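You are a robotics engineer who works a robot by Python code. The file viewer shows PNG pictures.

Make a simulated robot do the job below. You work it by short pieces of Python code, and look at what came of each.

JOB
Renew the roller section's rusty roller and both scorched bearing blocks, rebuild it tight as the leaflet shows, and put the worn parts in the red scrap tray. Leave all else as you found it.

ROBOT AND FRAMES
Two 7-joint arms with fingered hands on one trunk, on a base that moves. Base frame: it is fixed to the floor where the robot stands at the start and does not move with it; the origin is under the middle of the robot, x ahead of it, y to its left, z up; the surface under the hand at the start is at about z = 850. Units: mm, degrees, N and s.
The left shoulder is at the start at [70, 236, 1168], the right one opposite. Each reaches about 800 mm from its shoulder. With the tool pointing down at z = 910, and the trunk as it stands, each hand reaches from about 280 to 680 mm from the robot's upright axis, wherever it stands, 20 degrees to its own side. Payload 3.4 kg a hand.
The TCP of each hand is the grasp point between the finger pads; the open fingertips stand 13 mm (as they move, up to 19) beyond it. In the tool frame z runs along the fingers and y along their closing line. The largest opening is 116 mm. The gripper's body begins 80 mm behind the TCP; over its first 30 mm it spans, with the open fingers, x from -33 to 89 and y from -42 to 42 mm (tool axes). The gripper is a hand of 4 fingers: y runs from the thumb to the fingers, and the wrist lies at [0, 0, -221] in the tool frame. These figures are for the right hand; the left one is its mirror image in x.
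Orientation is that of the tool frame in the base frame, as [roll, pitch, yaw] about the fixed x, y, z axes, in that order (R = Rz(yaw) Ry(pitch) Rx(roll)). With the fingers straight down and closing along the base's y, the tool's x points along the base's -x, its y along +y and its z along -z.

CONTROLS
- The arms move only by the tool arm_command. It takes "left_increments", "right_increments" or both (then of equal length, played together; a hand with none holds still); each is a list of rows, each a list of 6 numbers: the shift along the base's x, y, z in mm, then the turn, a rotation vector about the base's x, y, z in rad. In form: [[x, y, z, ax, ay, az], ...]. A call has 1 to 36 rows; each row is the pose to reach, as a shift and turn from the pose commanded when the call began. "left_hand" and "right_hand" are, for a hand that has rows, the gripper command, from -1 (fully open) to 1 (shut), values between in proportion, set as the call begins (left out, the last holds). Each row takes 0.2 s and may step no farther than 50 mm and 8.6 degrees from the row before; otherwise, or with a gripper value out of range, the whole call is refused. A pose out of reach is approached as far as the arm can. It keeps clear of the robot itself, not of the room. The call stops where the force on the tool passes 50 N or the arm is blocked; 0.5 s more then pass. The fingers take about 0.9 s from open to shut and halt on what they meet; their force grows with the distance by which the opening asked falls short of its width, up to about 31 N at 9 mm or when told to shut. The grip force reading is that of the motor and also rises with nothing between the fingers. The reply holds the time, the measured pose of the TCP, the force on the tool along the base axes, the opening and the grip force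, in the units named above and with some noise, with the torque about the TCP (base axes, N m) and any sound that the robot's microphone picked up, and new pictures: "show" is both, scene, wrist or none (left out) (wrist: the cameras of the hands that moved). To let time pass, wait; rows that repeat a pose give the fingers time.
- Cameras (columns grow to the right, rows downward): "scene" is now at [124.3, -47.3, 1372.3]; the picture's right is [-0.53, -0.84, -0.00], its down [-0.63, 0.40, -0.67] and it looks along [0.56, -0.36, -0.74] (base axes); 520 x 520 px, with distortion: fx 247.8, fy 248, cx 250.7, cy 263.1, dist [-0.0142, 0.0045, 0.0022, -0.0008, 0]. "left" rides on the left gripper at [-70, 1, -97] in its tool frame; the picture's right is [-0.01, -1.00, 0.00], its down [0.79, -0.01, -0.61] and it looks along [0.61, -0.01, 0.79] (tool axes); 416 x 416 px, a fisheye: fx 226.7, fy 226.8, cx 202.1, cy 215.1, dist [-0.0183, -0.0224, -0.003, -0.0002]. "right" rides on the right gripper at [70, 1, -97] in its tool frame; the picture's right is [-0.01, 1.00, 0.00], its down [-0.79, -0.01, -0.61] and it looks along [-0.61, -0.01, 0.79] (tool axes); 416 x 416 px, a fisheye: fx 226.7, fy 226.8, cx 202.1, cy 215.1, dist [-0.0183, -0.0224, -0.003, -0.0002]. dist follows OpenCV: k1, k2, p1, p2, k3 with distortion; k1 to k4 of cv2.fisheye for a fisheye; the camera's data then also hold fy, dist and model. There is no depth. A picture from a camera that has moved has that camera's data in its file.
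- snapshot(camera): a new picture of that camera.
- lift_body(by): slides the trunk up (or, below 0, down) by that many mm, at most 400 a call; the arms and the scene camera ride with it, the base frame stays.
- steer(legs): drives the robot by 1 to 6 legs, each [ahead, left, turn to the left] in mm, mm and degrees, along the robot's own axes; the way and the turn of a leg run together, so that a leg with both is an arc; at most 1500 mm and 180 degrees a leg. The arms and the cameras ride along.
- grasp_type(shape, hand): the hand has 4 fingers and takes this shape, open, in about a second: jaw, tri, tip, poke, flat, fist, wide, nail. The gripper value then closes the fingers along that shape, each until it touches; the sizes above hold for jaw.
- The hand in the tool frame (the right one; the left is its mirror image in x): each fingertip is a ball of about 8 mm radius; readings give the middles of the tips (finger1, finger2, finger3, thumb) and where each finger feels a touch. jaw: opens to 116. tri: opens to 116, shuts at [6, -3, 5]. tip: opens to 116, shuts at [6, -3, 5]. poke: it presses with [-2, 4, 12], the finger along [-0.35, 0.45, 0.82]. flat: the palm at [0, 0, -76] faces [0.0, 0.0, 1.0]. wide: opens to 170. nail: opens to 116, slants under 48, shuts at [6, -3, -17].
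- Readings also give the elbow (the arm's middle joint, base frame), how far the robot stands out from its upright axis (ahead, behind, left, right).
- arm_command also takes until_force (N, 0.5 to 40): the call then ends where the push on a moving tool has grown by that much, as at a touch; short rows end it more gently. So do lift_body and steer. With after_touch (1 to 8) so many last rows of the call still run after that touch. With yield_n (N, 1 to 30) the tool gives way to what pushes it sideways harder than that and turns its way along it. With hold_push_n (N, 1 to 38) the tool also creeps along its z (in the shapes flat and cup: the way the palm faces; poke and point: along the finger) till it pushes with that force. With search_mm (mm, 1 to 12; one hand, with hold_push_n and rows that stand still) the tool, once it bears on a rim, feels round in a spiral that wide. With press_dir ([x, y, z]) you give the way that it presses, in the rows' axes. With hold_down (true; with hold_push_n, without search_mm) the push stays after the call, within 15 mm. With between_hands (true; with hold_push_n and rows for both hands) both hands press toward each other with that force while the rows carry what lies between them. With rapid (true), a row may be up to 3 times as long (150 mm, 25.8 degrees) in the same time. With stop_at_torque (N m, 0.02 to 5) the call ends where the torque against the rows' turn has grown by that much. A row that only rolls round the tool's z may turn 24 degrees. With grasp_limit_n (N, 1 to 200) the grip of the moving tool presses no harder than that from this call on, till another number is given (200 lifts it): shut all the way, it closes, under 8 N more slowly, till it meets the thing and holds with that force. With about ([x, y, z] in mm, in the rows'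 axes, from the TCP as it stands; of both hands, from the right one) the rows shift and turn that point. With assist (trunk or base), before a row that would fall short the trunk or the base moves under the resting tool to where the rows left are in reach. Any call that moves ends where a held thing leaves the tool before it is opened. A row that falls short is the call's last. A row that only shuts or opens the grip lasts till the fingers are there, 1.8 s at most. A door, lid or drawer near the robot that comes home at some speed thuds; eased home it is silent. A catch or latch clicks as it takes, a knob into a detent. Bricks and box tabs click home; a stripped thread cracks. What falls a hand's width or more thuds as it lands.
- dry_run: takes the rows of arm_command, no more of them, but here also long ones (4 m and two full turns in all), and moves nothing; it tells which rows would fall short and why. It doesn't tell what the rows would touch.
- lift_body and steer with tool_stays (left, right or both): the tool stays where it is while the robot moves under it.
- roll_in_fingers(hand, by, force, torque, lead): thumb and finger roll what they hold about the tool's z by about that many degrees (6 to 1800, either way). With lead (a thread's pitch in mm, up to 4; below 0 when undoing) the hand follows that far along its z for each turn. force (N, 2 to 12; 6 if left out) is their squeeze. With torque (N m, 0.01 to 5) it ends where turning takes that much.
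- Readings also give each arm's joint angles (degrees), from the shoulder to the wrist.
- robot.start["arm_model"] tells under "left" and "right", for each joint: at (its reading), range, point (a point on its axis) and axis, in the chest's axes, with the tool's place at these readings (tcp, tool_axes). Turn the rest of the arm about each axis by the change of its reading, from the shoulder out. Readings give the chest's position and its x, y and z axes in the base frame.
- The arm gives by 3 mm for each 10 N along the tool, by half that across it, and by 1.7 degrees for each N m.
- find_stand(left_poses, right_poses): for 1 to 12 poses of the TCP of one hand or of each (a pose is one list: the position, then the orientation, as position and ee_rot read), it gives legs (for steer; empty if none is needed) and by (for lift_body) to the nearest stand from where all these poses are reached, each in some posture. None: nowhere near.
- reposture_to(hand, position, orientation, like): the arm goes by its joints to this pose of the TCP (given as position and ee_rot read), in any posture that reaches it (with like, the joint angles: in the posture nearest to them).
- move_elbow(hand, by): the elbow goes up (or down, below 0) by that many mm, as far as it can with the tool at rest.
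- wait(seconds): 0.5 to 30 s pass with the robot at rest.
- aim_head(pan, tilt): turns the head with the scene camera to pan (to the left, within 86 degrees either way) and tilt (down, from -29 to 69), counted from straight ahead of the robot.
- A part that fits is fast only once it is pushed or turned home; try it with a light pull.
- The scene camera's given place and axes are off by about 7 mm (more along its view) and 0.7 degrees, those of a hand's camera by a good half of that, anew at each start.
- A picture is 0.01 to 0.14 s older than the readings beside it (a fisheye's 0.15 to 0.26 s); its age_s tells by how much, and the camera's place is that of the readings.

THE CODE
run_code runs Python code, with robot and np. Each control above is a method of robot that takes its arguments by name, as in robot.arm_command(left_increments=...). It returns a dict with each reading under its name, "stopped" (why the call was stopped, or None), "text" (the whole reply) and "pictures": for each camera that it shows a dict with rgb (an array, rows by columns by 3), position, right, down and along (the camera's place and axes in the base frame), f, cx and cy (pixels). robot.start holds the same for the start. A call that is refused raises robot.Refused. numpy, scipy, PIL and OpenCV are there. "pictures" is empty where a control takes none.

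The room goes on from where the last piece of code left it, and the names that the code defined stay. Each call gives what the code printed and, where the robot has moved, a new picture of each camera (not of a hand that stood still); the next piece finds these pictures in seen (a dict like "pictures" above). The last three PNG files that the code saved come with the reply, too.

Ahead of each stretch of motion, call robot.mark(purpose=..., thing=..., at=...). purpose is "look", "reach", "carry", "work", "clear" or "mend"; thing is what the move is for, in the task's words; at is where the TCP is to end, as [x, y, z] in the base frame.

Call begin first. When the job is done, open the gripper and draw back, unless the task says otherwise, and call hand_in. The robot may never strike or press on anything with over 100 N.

Request:
begin()

```text
The code runs in /workdir/runs/start0.
time_s: 0.0
left_position: [410.4, -32.9, 1094.2]
left_ee_rot: [179.9, 0.0, 180.0]
left_wrist_force: [0.2, 0.0, 0.0]
left_torque: [0.0, -0.02, -0.03]
left_opening: 115.8
left_grasp_force: 0.0
left_shape: jaw
left_fingertips: [[-19.1, 65.5, 5.1], [19.4, 66.2, 4.6], [19.7, -66.0, 4.9], [-19.1, -66.2, 5.1]]
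left_joint angles: [99.8, 9.0, -74.5, 88.2, -80.6, 107.1, -8.1]
left_elbow: [337.9, 252.0, 1223.4]
right_position: [356.9, -414.7, 1040.7]
right_ee_rot: [179.9, -0.1, 180.0]
right_wrist_force: [0.4, 0.0, -0.6]
right_torque: [0.0, 0.02, -0.02]
right_opening: 115.8
right_grasp_force: 0.0
right_shape: jaw
right_fingertips: [[19.1, 65.9, 5.3], [-18.7, 66.8, 5.9], [-19.2, -65.6, 4.8], [18.5, -66.4, 4.2]]
right_joint angles: [21.0, 113.2, -15.4, 117.8, -67.6, 86.2, 109.7]
right_elbow: [60.6, -490.9, 1273.4]
trunk travel left (down, up): [-675.0, 265.0]
robot x, y, heading: [-0.2, -0.2, -0.1]
stands out: [506.0, 263.0, 313.0, 564.0]
chest position: [2.4, -2.3, 1167.2]
chest axes: [[1.0, 0.0, -0.0022], [0.0, 1.0, 0.0016], [0.0022, -0.0016, 1.0]]
head pan, tilt: [-32.3, 48.0]
at 0 s; pictures: scene, right, left
```

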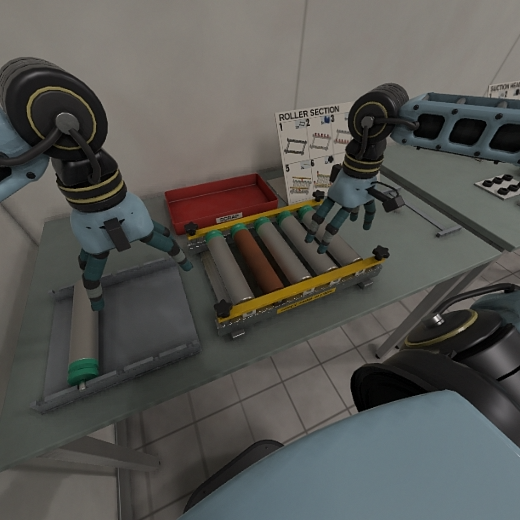

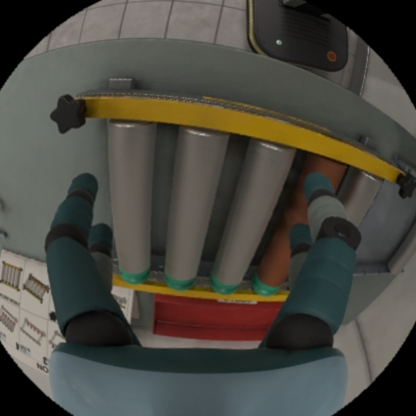

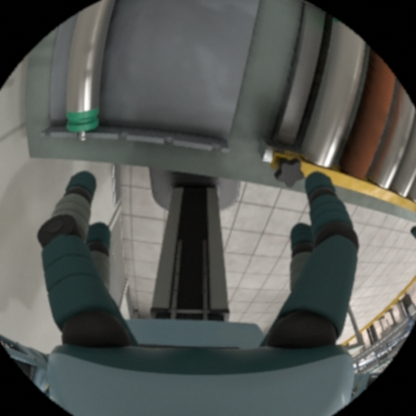

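```python
import cv2, numpy as np
from PIL import Image
print(robot.start.keys())
for k,v in robot.start['pictures'].items():
    print(k,{a:(b if a!='rgb' else b.shape) for a,b in v.items()})
def save(p,name,crop=None,s=2):
    im=p['rgb'] if isinstance(p,dict) else p
    if crop is not None:
        x0,y0,x1,y1=crop; im=im[y0:y1,x0:x1]
    im=cv2.resize(im,None,fx=s,fy=s,interpolation=cv2.INTER_CUBIC)
    Image.fromarray(im).save(name)
P=robot.start['pictures']
save(P['scene'],'a.png',(150,80,450,380),4)
save(P['scene'],'b.png',(260,90,380,210),8)
save(P['right'],'c.png',None,2.5)
print(robot.start['arm_model'])
```

```text
dict_keys(['stopped', 'text', 'time_s', 'left_position', 'left_ee_rot', 'left_wrist_force', 'left_torque', 'left_opening', 'left_grasp_force', 'left_shape', 'left_fingertips', 'left_joint angles', 'left_elbow', 'right_position', 'right_ee_rot', 'right_wrist_force', 'right_torque', 'right_opening', 'right_grasp_force', 'right_shape', 'right_fingertips', 'right_joint angles', 'right_elbow', 'trunk travel left (down, up)', 'robot x, y, heading', 'stands out', 'chest position', 'chest axes', 'head pan, tilt', 'pictures', 'arm_model'])
scene {'position': array([ 124.3,  -47.3, 1372.3]), 'right': array([-5.348e-01, -8.450e-01, -2.000e-04]), 'down': array([-0.6291,  0.3983, -0.6676]), 'along': array([ 0.5641, -0.3569, -0.7446]), 'f': 247.8, 'cx': 250.7, 'cy': 263.1, 'fy': 248.0, 'dist': array([-0.0142,  0.0045,  0.0022, -0.0008,  0.    ]), 'model': 'radial', 'age_s': 0.015, 'rgb': (520, 520, 3)}
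right {'position': array([ 285.9, -415.5, 1138.9]), 'right': array([0.0088, 1.    , 0.0015]), 'down': array([ 0.7956, -0.0079,  0.6057]), 'along': array([ 0.6057, -0.0041, -0.7957]), 'f': 226.7, 'cx': 202.1, 'cy': 215.1, 'fy': 226.8, 'dist': array([-0.0183, -0.0224, -0.003 , -0.0002]), 'model': 'fisheye', 'age_s': 0.169, 'rgb': (416, 416, 3)}
left {'position': array([ 480.8,  -32.4, 1192.1]), 'right': array([ 0.0082, -1.    , -0.0017]), 'down': array([-0.7948, -0.0075,  0.6069]), 'along': array([-0.6069, -0.0036, -0.7948]), 'f': 226.7, 'cx': 202.1, 'cy': 215.1, 'fy': 226.8, 'dist': array([-0.0183, -0.0224, -0.003 , -0.0002]), 'model': 'fisheye', 'age_s': 0.17, 'rgb': (416, 416, 3)}
{'left': {'at': [99.79, 8.98, -74.5, 88.21, -80.55, 107.07, -8.05], 'range': [[-66.0, 170.0], [-23.0, 147.0], [-147.0, 147.0], [2.0, 144.0], [-164.0, 164.0], [-115.0, 115.0], [-172.0, 172.0]], 'point': [[67.4, 171.0, 0.0], [67.4, 237.9, -0.1], [147.3, 250.8, 13.8], [336.5, 253.4, 54.7], [377.1, 166.9, 88.0], [404.4, -28.4, 149.1], [404.7, -28.5, 94.1]], 'axis': [[0.0, -1.0, 0.0016], [-0.1723, 0.0016, 0.985], [-0.973, -0.1563, -0.1699], [0.2071, -0.2655, -0.9416], [-0.1324, 0.946, -0.2958], [0.9902, 0.1399, 0.004], [-0.0043, 0.0019, 1.0]], 'slides': [False, False, False, False, False, False, False], 'tcp': [405.4, -28.8, -72.3], 'tool_axes': [[-1.0, 0.0002, -0.0043], [0.0002, 1.0, -0.0019], [0.0043, -0.0019, -1.0]]}, 'right': {'at': [21.04, 113.2, -15.36, 117.81, -67.62, 86.17, 109.71], 'range': [[-66.0, 170.0], [-23.0, 147.0], [-147.0, 147.0], [2.0, 144.0], [-164.0, 164.0], [-115.0, 115.0], [-172.0, 172.0]], 'point': [[67.4, -167.3, 0.5], [67.4, -234.2, 0.6], [55.7, -309.6, 30.9], [56.8, -488.4, 105.0], [157.7, -480.4, 109.7], [351.5, -411.0, 96.3], [351.7, -411.1, 41.3]], 'axis': [[0.0, -1.0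, 0.0016], [-0.9325, -0.0006, -0.361], [-0.1423, -0.9185, 0.3689], [-0.0731, 0.3814, 0.9215], [0.9395, 0.3365, -0.0648], [-0.3374, 0.9414, -0.0031], [0.0029, -0.0022, -1.0]], 'slides': [False, False, False, False, False, False, False], 'tcp': [352.2, -411.5, -125.1], 'tool_axes': [[-1.0, -0.0001, -0.0029], [-0.0001, 1.0, -0.0022], [0.0029, -0.0022, -1.0]]}}
at 0 s; pictures: a.png, b.png, c.png
```

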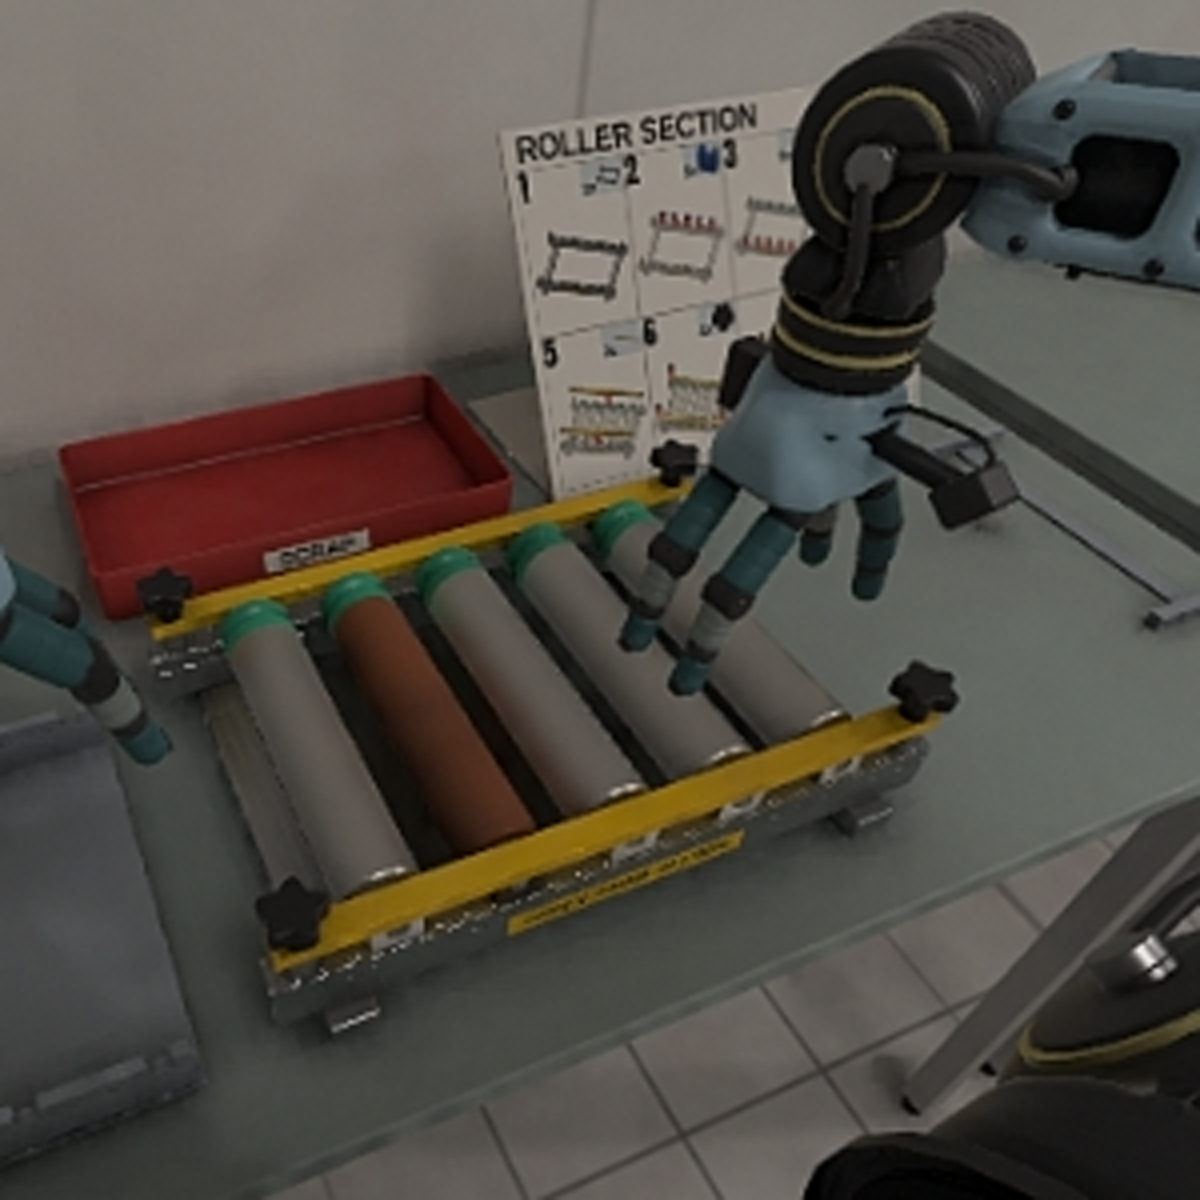

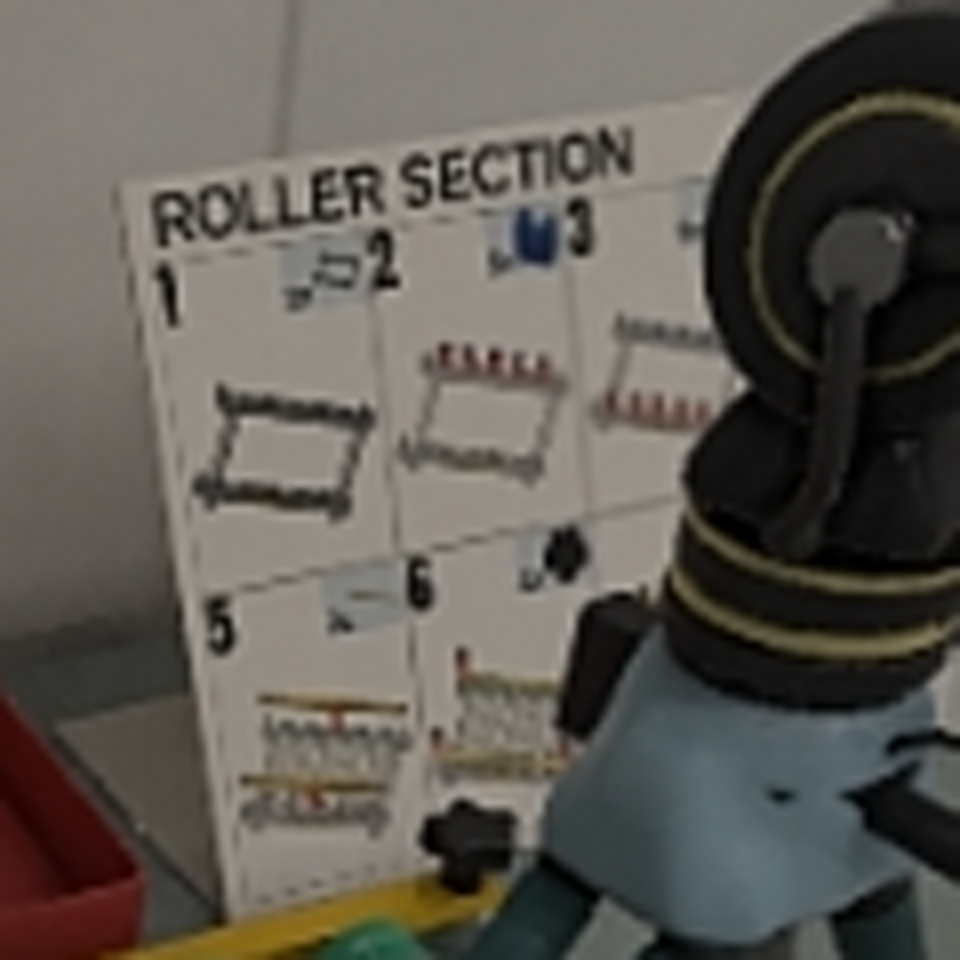

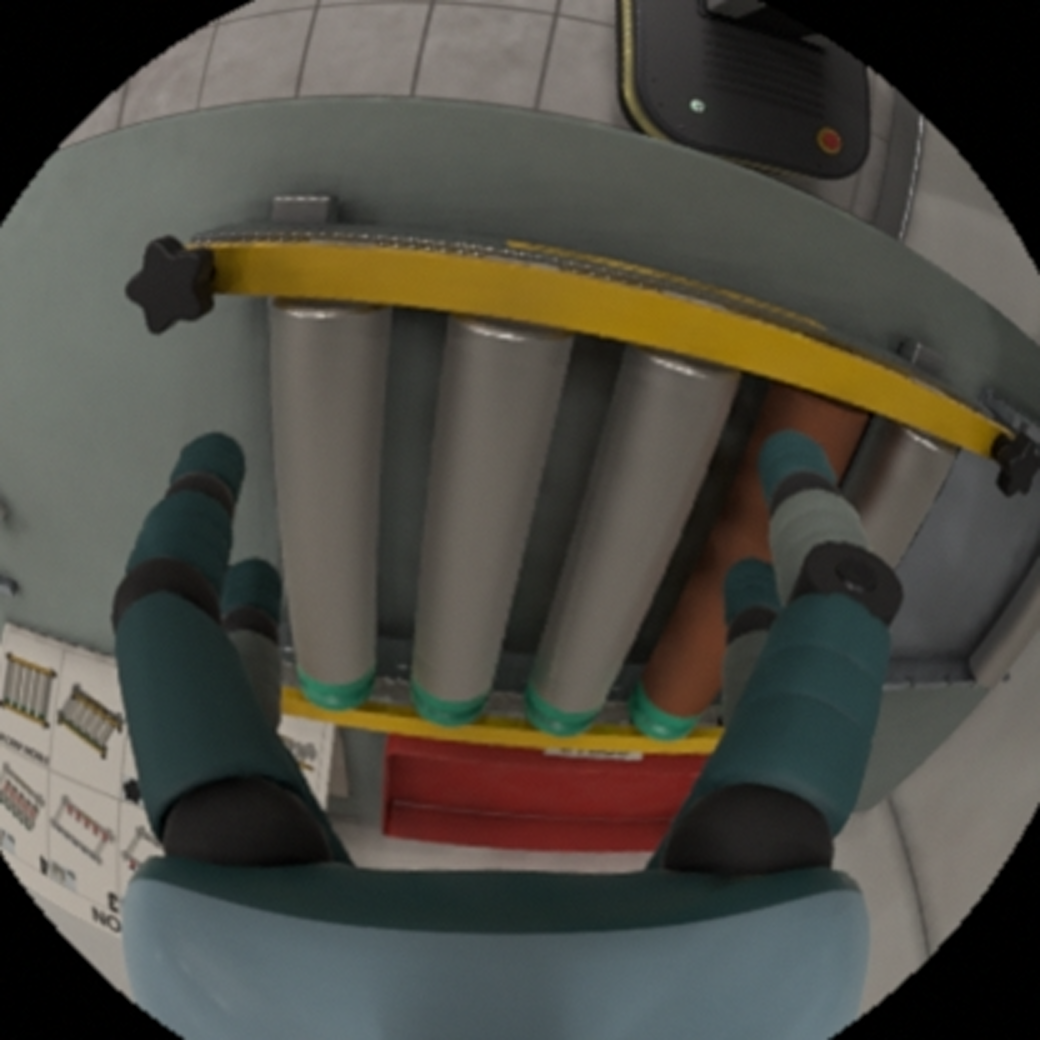

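```python
from scipy.spatial.transform import Rotation as Rot
def camR(p): return np.array([p['right'],p['down'],p['along']],float)
def proj(p,X):
    X=np.atleast_2d(np.array(X,float)); c=(X-p['position'])@camR(p).T
    d=p['dist']
    if p['model']=='fisheye':
        r=np.hypot(c[:,0],c[:,1]); th=np.arctan2(r,c[:,2])
        td=th*(1+d[0]*th**2+d[1]*th**4+d[2]*th**6+d[3]*th**8)
        s=td/np.maximum(r,1e-9); u=c[:,0]*s; v=c[:,1]*s
        bad=th>1.35
    else:
        x=c[:,0]/c[:,2]; y=c[:,1]/c[:,2]; r2=x*x+y*y
        k=1+d[0]*r2+d[1]*r2**2+d[4]*r2**3
        u=x*k+2*d[2]*x*y+d[3]*(r2+2*x*x); v=y*k+d[2]*(r2+2*y*y)+2*d[3]*x*y
        bad=(c[:,2]<=0)|(r2>4)
    o=np.stack([u*p['f']+p['cx'],v*p['fy']+p['cy']],1); o[bad]=-1000
    return o
def ray(p,uv):
    K=np.array([[p['f'],0,p['cx']],[0,p['fy'],p['cy']],[0,0,1]])
    pts=np.array(uv,float).reshape(-1,1,2)
    if p['model']=='fisheye':
        d=p['dist']; x=(pts[:,0,0]-p['cx'])/p['f']; y=(pts[:,0,1]-p['cy'])/p['fy']; td=np.hypot(x,y); th=td.copy()
        for i in range(30):
            th=th-(th*(1+d[0]*th**2+d[1]*th**4+d[2]*th**6+d[3]*th**8)-td)/(1+3*d[0]*th**2+5*d[1]*th**4+7*d[2]*th**6+9*d[3]*th**8)
        c=np.stack([x/np.maximum(td,1e-9)*np.sin(th),y/np.maximum(td,1e-9)*np.sin(th),np.cos(th)],1)
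    else:
        n=cv2.undistortPoints(pts,K,np.array(p['dist'],float)).reshape(-1,2)
        c=np.c_[n,np.ones(len(n))]
    w=c@camR(p); w/=np.linalg.norm(w,axis=1,keepdims=True)
    return w[0] if len(w)==1 else w
def onz(p,uv,z):
    r=ray(p,uv); return p['position']+r*(z-p['position'][2])/r[2]
def tri(obs):
    A=np.zeros((3,3));b=np.zeros(3)
    for p,uv in obs:
        r=ray(p,uv); M=np.eye(3)-np.outer(r,r); A+=M; b+=M@p['position']
    X=np.linalg.solve(A,b)
    return X.round(1),[ (proj(p,X)[0]-uv).round(1) for p,uv in obs]
def ortho(p,z,xr,yr,s=2,name=None,grid=50,gain=1.0):
    # image up = +x, left=+y
    xs=np.arange(xr[1],xr[0],-1/s); ys=np.arange(yr[1],yr[0],-1/s)
    Y,X=np.meshgrid(ys,xs); uv=proj(p,np.c_[X.ravel(),Y.ravel(),np.full(X.size,z)]).astype(np.float32)
    im=cv2.remap(p['rgb'],uv[:,0].reshape(X.shape),uv[:,1].reshape(X.shape),cv2.INTER_CUBIC)
    im=np.clip(im*gain,0,255).astype(np.uint8)
    if grid:
        for x in range(int(np.ceil(xr[0]/grid))*grid,int(xr[1])+1,grid):
            r=int((xr[1]-x)*s); cv2.line(im,(0,r),(12,r),(255,255,0),1); cv2.putText(im,str(x),(14,r+4),0,0.4,(255,255,0),1)
            for y in range(int(np.ceil(yr[0]/grid))*grid,int(yr[1])+1,grid):
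                c=int((yr[1]-y)*s); cv2.drawMarker(im,(c,r),(255,255,0),cv2.MARKER_CROSS,5,1)
        for y in range(int(np.ceil(yr[0]/grid))*grid,int(yr[1])+1,grid):
            c=int((yr[1]-y)*s); cv2.putText(im,str(y),(c-14,12),0,0.4,(255,255,0),1)
    if name: Image.fromarray(im).save(name)
    return im
def view(p,target,fov=30,size=900,name=None,up=(0,0,1),gain=1.0):
    a=np.array(target,float)-p['position']; a/=np.linalg.norm(a)
    r=np.cross(a,up); r/=np.linalg.norm(r); d=np.cross(a,r)
    f=size/2/np.tan(np.radians(fov/2)); U,V=np.meshgrid(np.arange(size)-size/2,np.arange(size)-size/2)
    D=a+U.ravel()[:,None]/f*r+V.ravel()[:,None]/f*d
    uv=proj(p,p['position']+D*100).astype(np.float32)
    im=cv2.remap(p['rgb'],uv[:,0].reshape(size,size),uv[:,1].reshape(size,size),cv2.INTER_CUBIC)
    im=np.clip(im*gain,0,255).astype(np.uint8)
    if name: Image.fromarray(im).save(name)
    return im
S0=P['scene'];R0=P['right'];L0=P['left']
ortho(S0,850,(150,850),(-900,300),1,'a.png',gain=1.4)
ortho(R0,920,(200,700),(-600,0),1.7,'b.png',gain=1.2)
ortho(L0,860,(150,700),(-400,250),1.7,'c.png',gain=1.2)
# knobs
print(tri([(S0,(150+923/4,80+687/4)),(R0,(165/2.5,285/2.5))]))
print(tri([(S0,(150+292/4,80+908/4)),(R0,(1020/2.5,465/2.5)),(L0,(289,173))]))
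```

```text
(array([ 313.2, -550. ,  936.6]), [array([0.8, 0.1]), array([1.1, 1. ])])
(array([ 371.7, -139.2,  958.9]), [array([-0.5, -0.6]), array([ 1.8, -3.1]), array([ 2. , -3.1])])
at 0 s; pictures: a.png, b.png, c.png
```

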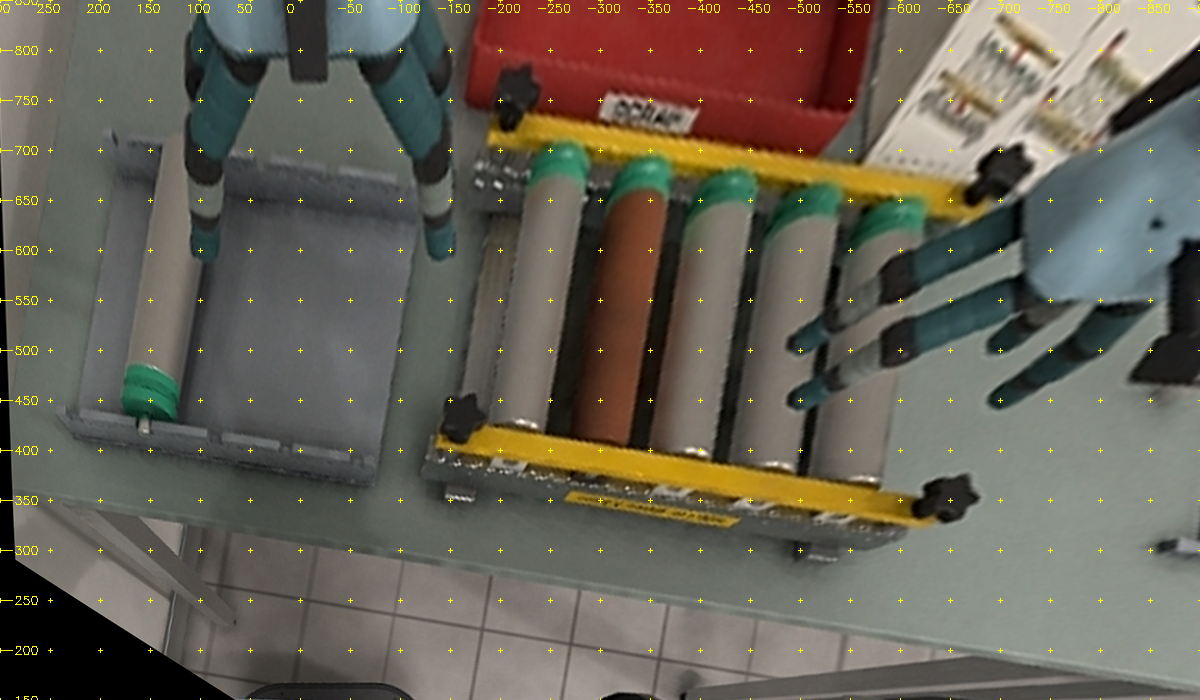

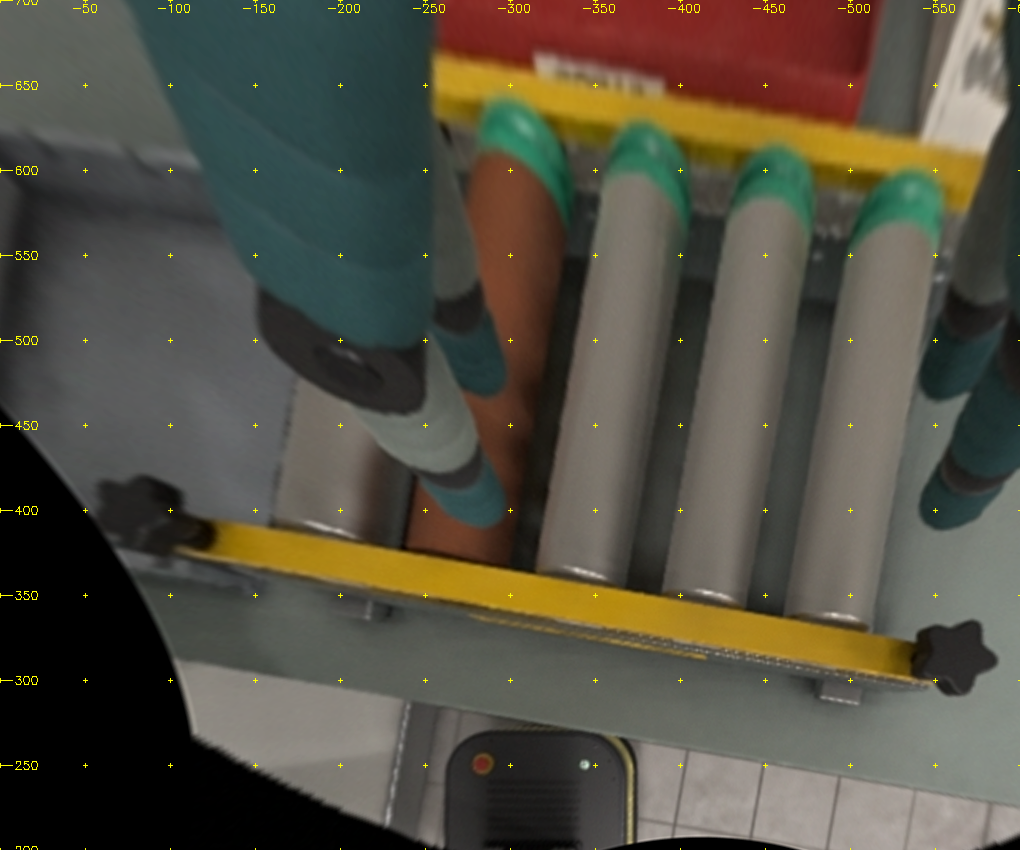

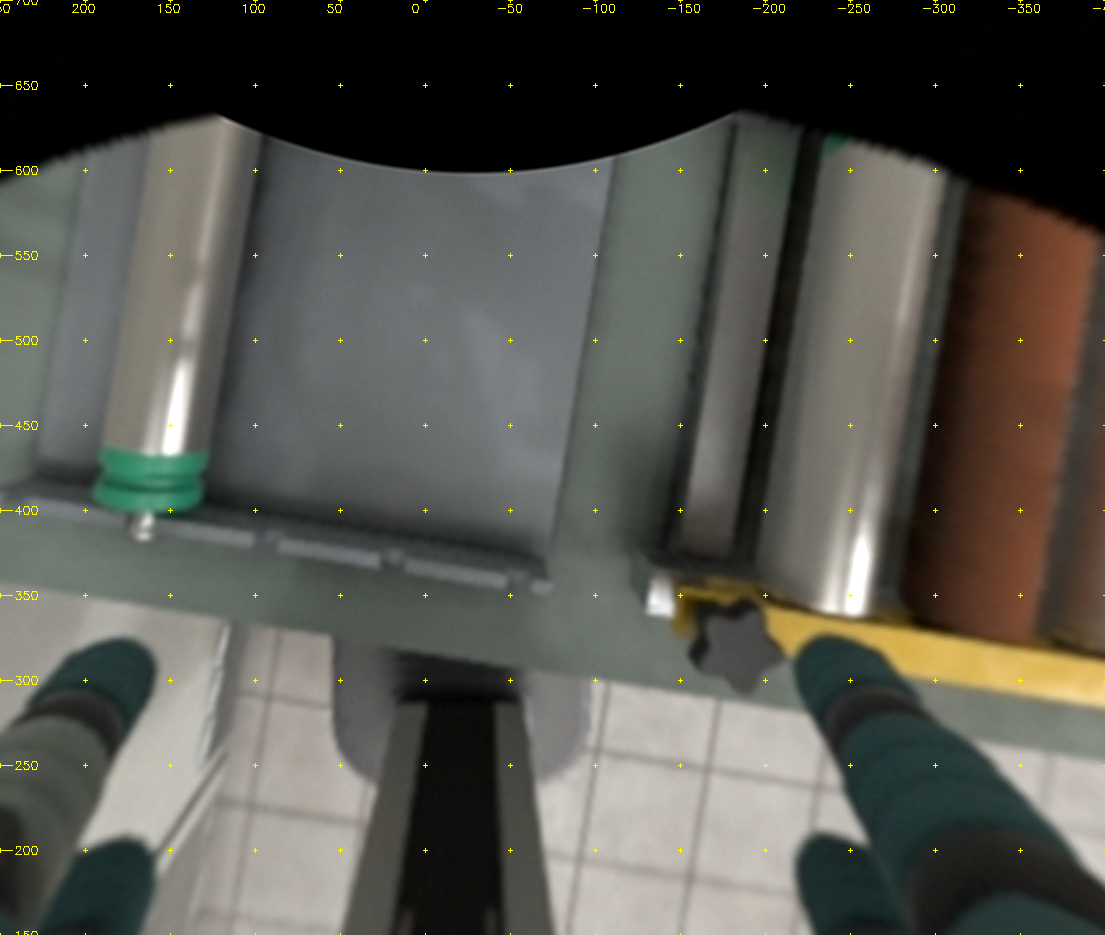

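```python
save(S0,'a.png',(340,70,520,290),5)
view(R0,(500,-720,900),70,1000,'b.png',gain=1.2)
view(R0,(650,-680,1000),45,1000,'c.png',gain=1.2)
```

```text
at 0 s; pictures: a.png, b.png, c.png
```

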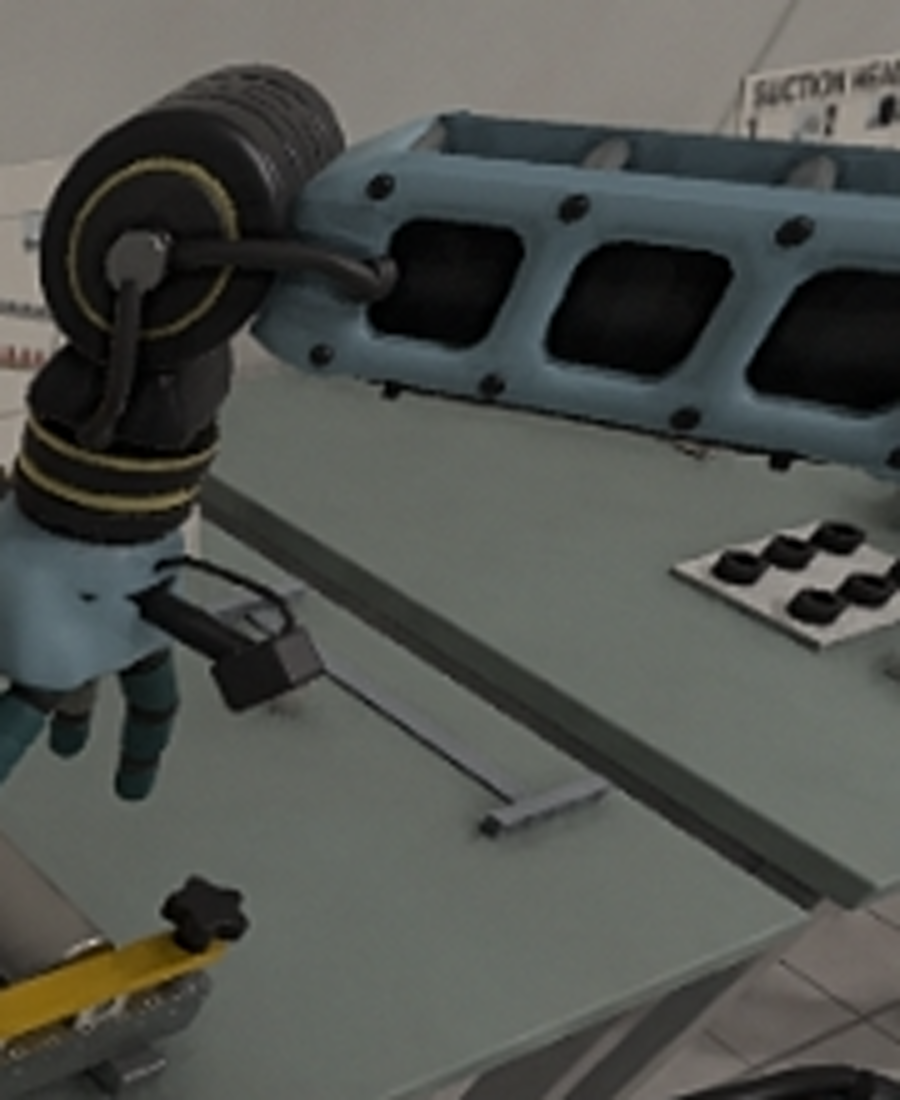

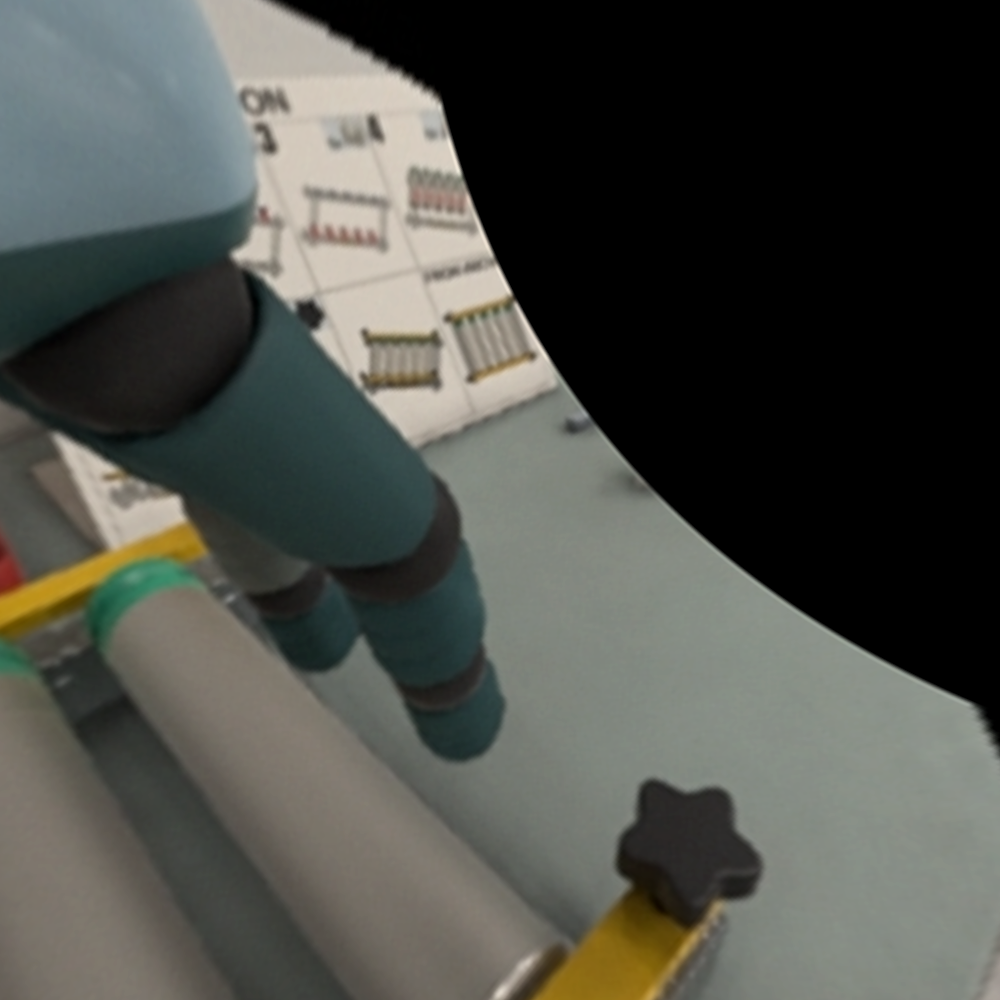

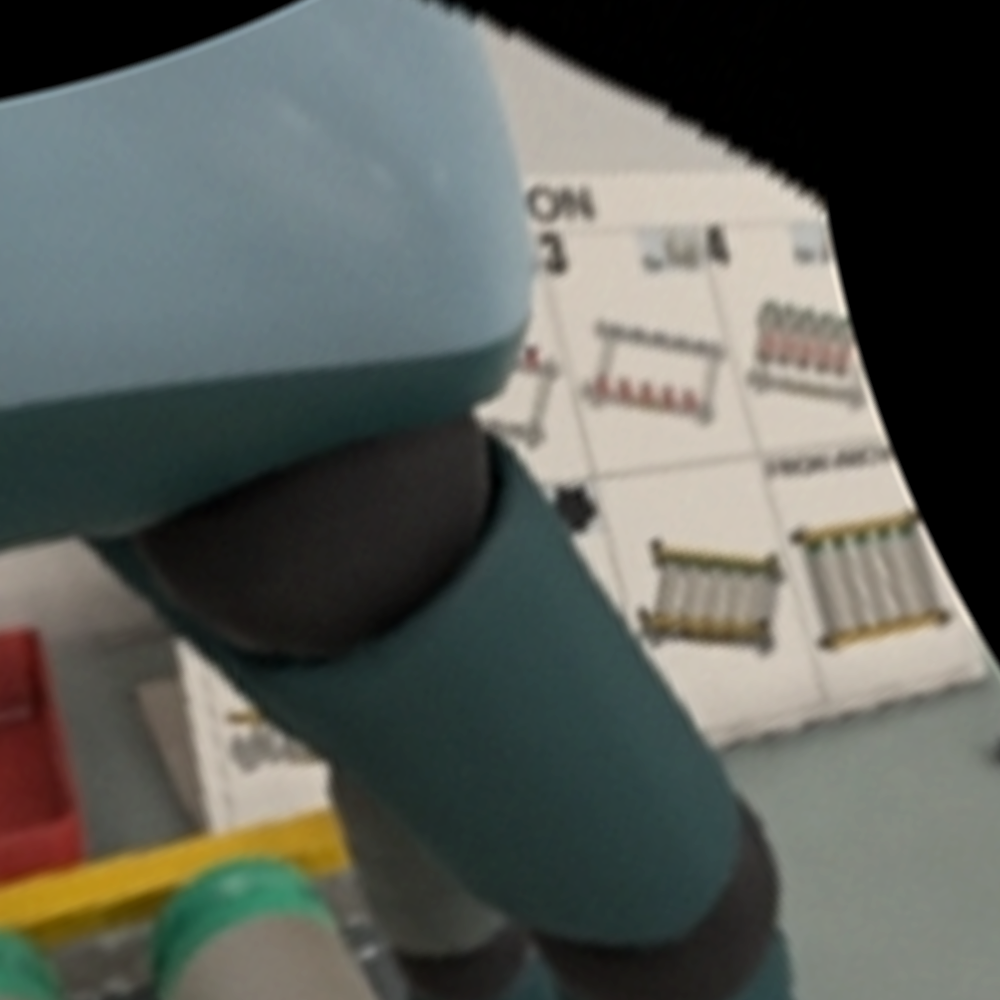

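```python
a=np.radians(-8.1); U=np.array([np.cos(a),np.sin(a),0]); V=np.array([-np.sin(a),np.cos(a),0]); Z=np.array([0,0,1.])
def uvz(X): X=np.array(X,float); return np.array([X@U,X@V,X[2]]).round(1)
def W(u,v,z): return u*U+v*V+z*Z
for n,uv,z in [('kNL',(150+292/4,80+908/4),948),('kNR',(150+923/4,80+687/4),948),('kFL',(150+165/4,80+587/4),948),('kFR',(150+675/4,80+457/4),948),
  ('trayFL top',(150+60/4,80+448/4),900),('trayFR top',(150+430/4,80+376/4),900),('trayNR top',(150+513/4,80+480/4),900),('trayNL bot',(150+108/4,80+618/4),850),
  ('rest n1',(340+488/5,70+828/5),858),('rest n2',(340+603/5,70+792/5),858),('rest f2',(340+303/5,70+592/5),858),('shadow',(340+285/5,70+712/5),850),
  ('leaf BL',(150+555/4,80+500/4),850),('edge',(150+250/4,80+1195/4),850),('edge',(150+1195/4,80+790/4),850)]:
    X=onz(S0,uv,z); print(n,X.round(0),uvz(X))
def Rt(yaw,tilt=0,taxis=None):
    R=Rot.from_euler('xyz',[180,0,yaw],degrees=True)
    if tilt: R=Rot.from_rotvec(np.radians(tilt)*np.array(taxis,float))*R
    return R
def pose(X,R): return list(map(float,X))+list(map(float,R.as_euler('xyz',degrees=True)))
R=Rt(172)
r=robot.find_stand(left_poses=[pose(W(388,-85,945),R),pose(W(660,-85,945),R),pose(W(388,-218,915),R),pose(W(660,-218,915),R),pose(W(530,216,890),R)],
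   right_poses=[pose(W(388,-500,945),R),pose(W(660,-500,945),R),pose(W(388,-293,925),Rt(82)),pose(W(660,-293,925),Rt(82))])
print(r['text'] if 'text' in r else r)
```

```text
kNL [ 376. -142.  948.] [392.6 -87.3 948. ]
kNR [ 309. -536.  948.] [ 381.8 -486.6  948. ]
kFL [ 640. -187.  948.] [659.5 -94.8 948. ]
kFR [ 574. -580.  948.] [ 650.2 -493.3  948. ]
trayFL top [ 921. -200.  900.] [939.5 -68.3 900. ]
trayFR top [ 852. -539.  900.] [ 919.5 -413.1  900. ]
trayNR top [ 671. -502.  900.] [ 735.3 -402.4  900. ]
trayNL bot [ 747. -166.  850.] [763.4 -58.8 850. ]
rest n1 [ 300. -851.  858.] [ 416.5 -799.8  858. ]
rest n2 [ 280. -948.  858.] [ 410.5 -899.4  858. ]
rest f2 [ 532. -991.  858.] [ 666.7 -906.6  858. ]
shadow [ 448. -858.  850.] [ 564.5 -786.4  850. ]
leaf BL [ 684. -563.  850.] [ 756.3 -461.3  850. ]
edge [299. -68. 850.] [305.6 -24.8 850. ]
edge [ 189. -725.  850.] [ 289.2 -691.1  850. ]
legs: [[225.0, -150.0, 0.0], [0.0, 0.0, -15.0]]
by: 200.0
at 0 s; pictures: scene
```

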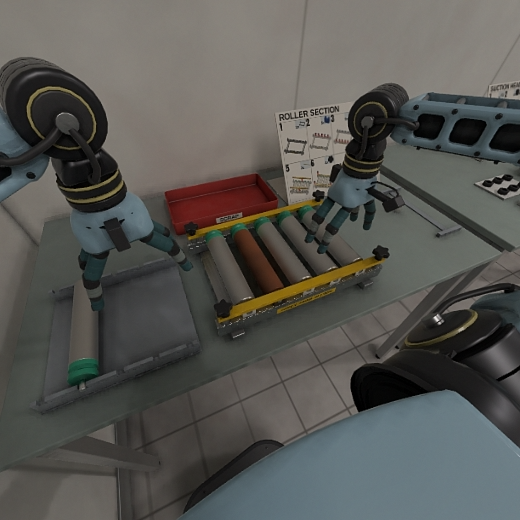

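```python
last=robot.start
def curR(h,r=None): return Rot.from_euler('xyz',(r or last)[h+'_ee_rot'],degrees=True)
def curP(h,r=None): return np.array((r or last)[h+'_position'],float)
def inc(h,X,R,P0=None,R0_=None):
    P0=curP(h) if P0 is None else P0; R0_=curR(h) if R0_ is None else R0_
    return [float(t) for t in list(np.array(X,float)-P0)+list((R*R0_.inv()).as_rotvec())]
def dry(h,poses):
    r=robot.dry_run(**{h+'_increments':[inc(h,X,R) for X,R in poses]})
    return r['text']
for h,X,yaw in [('left',(250,75,915),180),('left',(280,75,915),180),('left',(250,207,945),180),('left',(560,207,945),180),('left',(560,75,915),180),('left',(650,75,960),180),('left',(700,100,960),180),
   ('right',(250,0,925),90),('right',(250,0,925),-90),('right',(280,0,925),90),('right',(280,0,925),-90),('right',(560,0,925),90),('right',(560,0,925),-90),('right',(560,-207,945),180),('right',(430,-560,880),180)]:
    print(h,X,yaw,dry(h,[(X,Rt(yaw))]).replace('\n',' | '))
```

```text
left (250, 75, 915) 180 every row is in reach | left fingertips at the last pose, as now bent (base frame): [[268.0, 143.0, 910.0], [230.0, 143.0, 910.0], [230.0, 11.0, 910.0], [268.0, 11.0, 910.0]]
left (280, 75, 915) 180 every row is in reach | left fingertips at the last pose, as now bent (base frame): [[298.0, 143.0, 910.0], [260.0, 143.0, 910.0], [260.0, 11.0, 910.0], [298.0, 11.0, 910.0]]
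left (250, 207, 945) 180 left hand would fall short: row 1 (row 1: joint 4 at its end (1 is at the shoulder); short by 72.0 mm and 0.0 degrees; the last pose is in reach with the trunk moved by -150.0 mm; with assist the robot looks for a place from which the rows are in reach) | left fingertips at the last pose, as now bent (base frame): [[268.0, 275.0, 940.0], [230.0, 275.0, 940.0], [230.0, 143.0, 940.0], [268.0, 143.0, 940.0]]
left (560, 207, 945) 180 every row is in reach | left fingertips at the last pose, as now bent (base frame): [[578.0, 275.0, 940.0], [540.0, 275.0, 940.0], [540.0, 143.0, 940.0], [578.0, 143.0, 940.0]]
left (560, 75, 915) 180 every row is in reach | left fingertips at the last pose, as now bent (base frame): [[578.0, 143.0, 910.0], [540.0, 143.0, 910.0], [540.0, 11.0, 910.0], [578.0, 11.0, 910.0]]
left (650, 75, 960) 180 left hand would fall short: row 1 (row 1: the arm is stretched; short by 35.0 mm and 0.0 degrees; no clear posture reaches the last pose from here; it does with the base 100.0 mm ahead and 0.0 to the left; it does with the tool turned by [0.0, -30.0, 0.0] degrees about the base axes; with assist the robot looks for a place from which the rows are in reach) | left fingertips at the last pose, as now bent (base frame): [[668.0, 143.0, 955.0], [630.0, 143.0, 955.0], [630.0, 11.0, 955.0], [668.0, 11.0, 955.0]]
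left (700, 100, 960) 180 left hand would fall short: row 1 (row 1: the arm is stretched; short by 95.0 mm and 0.0 degrees; no clear posture reaches the last pose from here; it does with the base 200.0 mm ahead and 0.0 to the left; it does with the tool turned by [0.0, -30.0, 0.0] degrees about the base axes; with assist the robot looks for a place from which the rows are in reach) | left fingertips at the last pose, as now bent (base frame): [[718.0, 168.0, 955.0], [680.0, 168.0, 955.0], [680.0, 36.0, 955.0], [718.0, 36.0, 955.0]]
right (250, 0, 925) 90 right hand would fall short: row 1 (row 1: joint 2, 4, 7 at its end (1 is at the shoulder); short by 249.0 mm and 50.0 degrees; another posture of the arm reaches the last pose; with assist the robot looks for a place from which the rows are in reach) | right fingertips at the last pose, as now bent (base frame): [[315.0, 20.0, 920.0], [315.0, -18.0, 920.0], [183.0, -18.0, 920.0], [183.0, 20.0, 920.0]]
right (250, 0, 925) -90 every row is in reach | right fingertips at the last pose, as now bent (base frame): [[183.0, -18.0, 920.0], [183.0, 20.0, 920.0], [315.0, 20.0, 920.0], [315.0, -18.0, 920.0]]
right (280, 0, 925) 90 right hand would fall short: row 1 (row 1: joint 2, 7 at its end (1 is at the shoulder); short by 245.0 mm and 50.0 degrees; another posture of the arm reaches the last pose; with assist the robot looks for a place from which the rows are in reach) | right fingertips at the last pose, as now bent (base frame): [[345.0, 20.0, 920.0], [345.0, -18.0, 920.0], [213.0, -18.0, 920.0], [213.0, 20.0, 920.0]]
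right (280, 0, 925) -90 every row is in reach | right fingertips at the last pose, as now bent (base frame): [[213.0, -18.0, 920.0], [213.0, 20.0, 920.0], [345.0, 20.0, 920.0], [345.0, -18.0, 920.0]]
right (560, 0, 925) 90 right hand would fall short: row 1 (row 1: joint 2, 7 at its end (1 is at the shoulder); short by 250.0 mm and 47.0 degrees; another posture of the arm reaches the last pose; with assist the robot looks for a place from which the rows are in reach) | right fingertips at the last pose, as now bent (base frame): [[625.0, 20.0, 920.0], [625.0, -18.0, 920.0], [493.0, -18.0, 920.0], [493.0, 20.0, 920.0]]
right (560, 0, 925) -90 every row is in reach | right fingertips at the last pose, as now bent (base frame): [[493.0, -18.0, 920.0], [493.0, 20.0, 920.0], [625.0, 20.0, 920.0], [625.0, -18.0, 920.0]]
right (560, -207, 945) 180 every row is in reach | right fingertips at the last pose, as now bent (base frame): [[540.0, -140.0, 940.0], [578.0, -140.0, 940.0], [578.0, -272.0, 940.0], [540.0, -272.0, 940.0]]
right (430, -560, 880) 180 every row is in reach | right fingertips at the last pose, as now bent (base frame): [[410.0, -493.0, 875.0], [448.0, -493.0, 875.0], [448.0, -625.0, 875.0], [410.0, -625.0, 875.0]]
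at 0 s; pictures: scene
```

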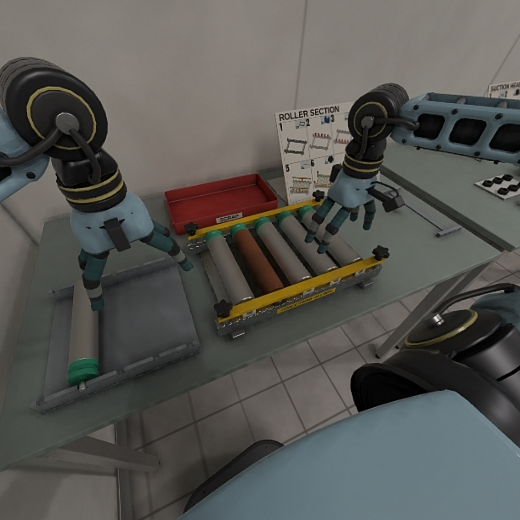

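```python
def snap(cam,n=4):
    ps=[robot.snapshot(camera=cam)['pictures'][cam] for i in range(n)]
    p=dict(ps[-1]); p['rgb']=np.mean([q['rgb'].astype(float) for q in ps],0).round().astype(np.uint8)
    for k in ['position','right','down','along']: p[k]=np.mean([np.array(q[k],float) for q in ps],0)
    return p
S0=snap('scene',6);R0=snap('right',6);L0=snap('left',6)
robot.mark(purpose='reach',thing='roller section',at=[float(t) for t in W(422,-708,1040)])
last=robot.steer(legs=[[44,-297,-8.1]])
print(last['text'])
S1=snap('scene',6);R1=snap('right',6);L1=snap('left',6)
save(S1,'a.png',None,2.2); save(R1,'b.png',None,2.5); save(L1,'c.png',None,2.5)
```

```text
time_s: 2.9
left_position: [426.8, -382.4, 1094.3]
left_ee_rot: [179.9, -0.2, 172.3]
left_wrist_force: [-0.2, 0.7, -0.3]
left_torque: [0.02, 0.02, -0.01]
left_opening: 115.8
left_grasp_force: 0.0
left_shape: jaw
left_fingertips: [[-19.1, 65.5, 5.1], [19.4, 66.2, 4.6], [19.7, -66.0, 4.9], [-19.1, -66.2, 5.1]]
left_joint angles: [99.8, 9.0, -74.5, 88.2, -80.5, 107.1, -8.0]
left_elbow: [392.0, -91.5, 1223.5]
right_position: [322.4, -755.3, 1041.8]
right_ee_rot: [180.0, -0.1, 172.3]
right_wrist_force: [0.0, -0.8, -0.2]
right_torque: [0.0, -0.02, 0.03]
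right_opening: 115.8
right_grasp_force: 0.1
right_shape: jaw
right_fingertips: [[19.1, 65.9, 5.3], [-18.7, 66.8, 5.9], [-19.2, -65.6, 4.8], [18.5, -66.4, 4.2]]
right_joint angles: [21.1, 113.2, -15.4, 117.8, -67.5, 86.2, 109.7]
right_elbow: [15.0, -788.2, 1267.4]
trunk travel left (down, up): [-675.0, 265.0]
robot x, y, heading: [26.7, -295.7, -7.8]
stands out: [505.0, 263.0, 313.0, 563.0]
chest position: [27.0, -297.6, 1168.2]
chest axes: [[0.991, -0.1341, -0.0022], [0.1341, 0.991, 0.0011], [0.002, -0.0013, 1.0]]
head pan, tilt: [-32.3, 48.0]
at 3 s; pictures: scene, right, left, a.png, b.png, c.png
```

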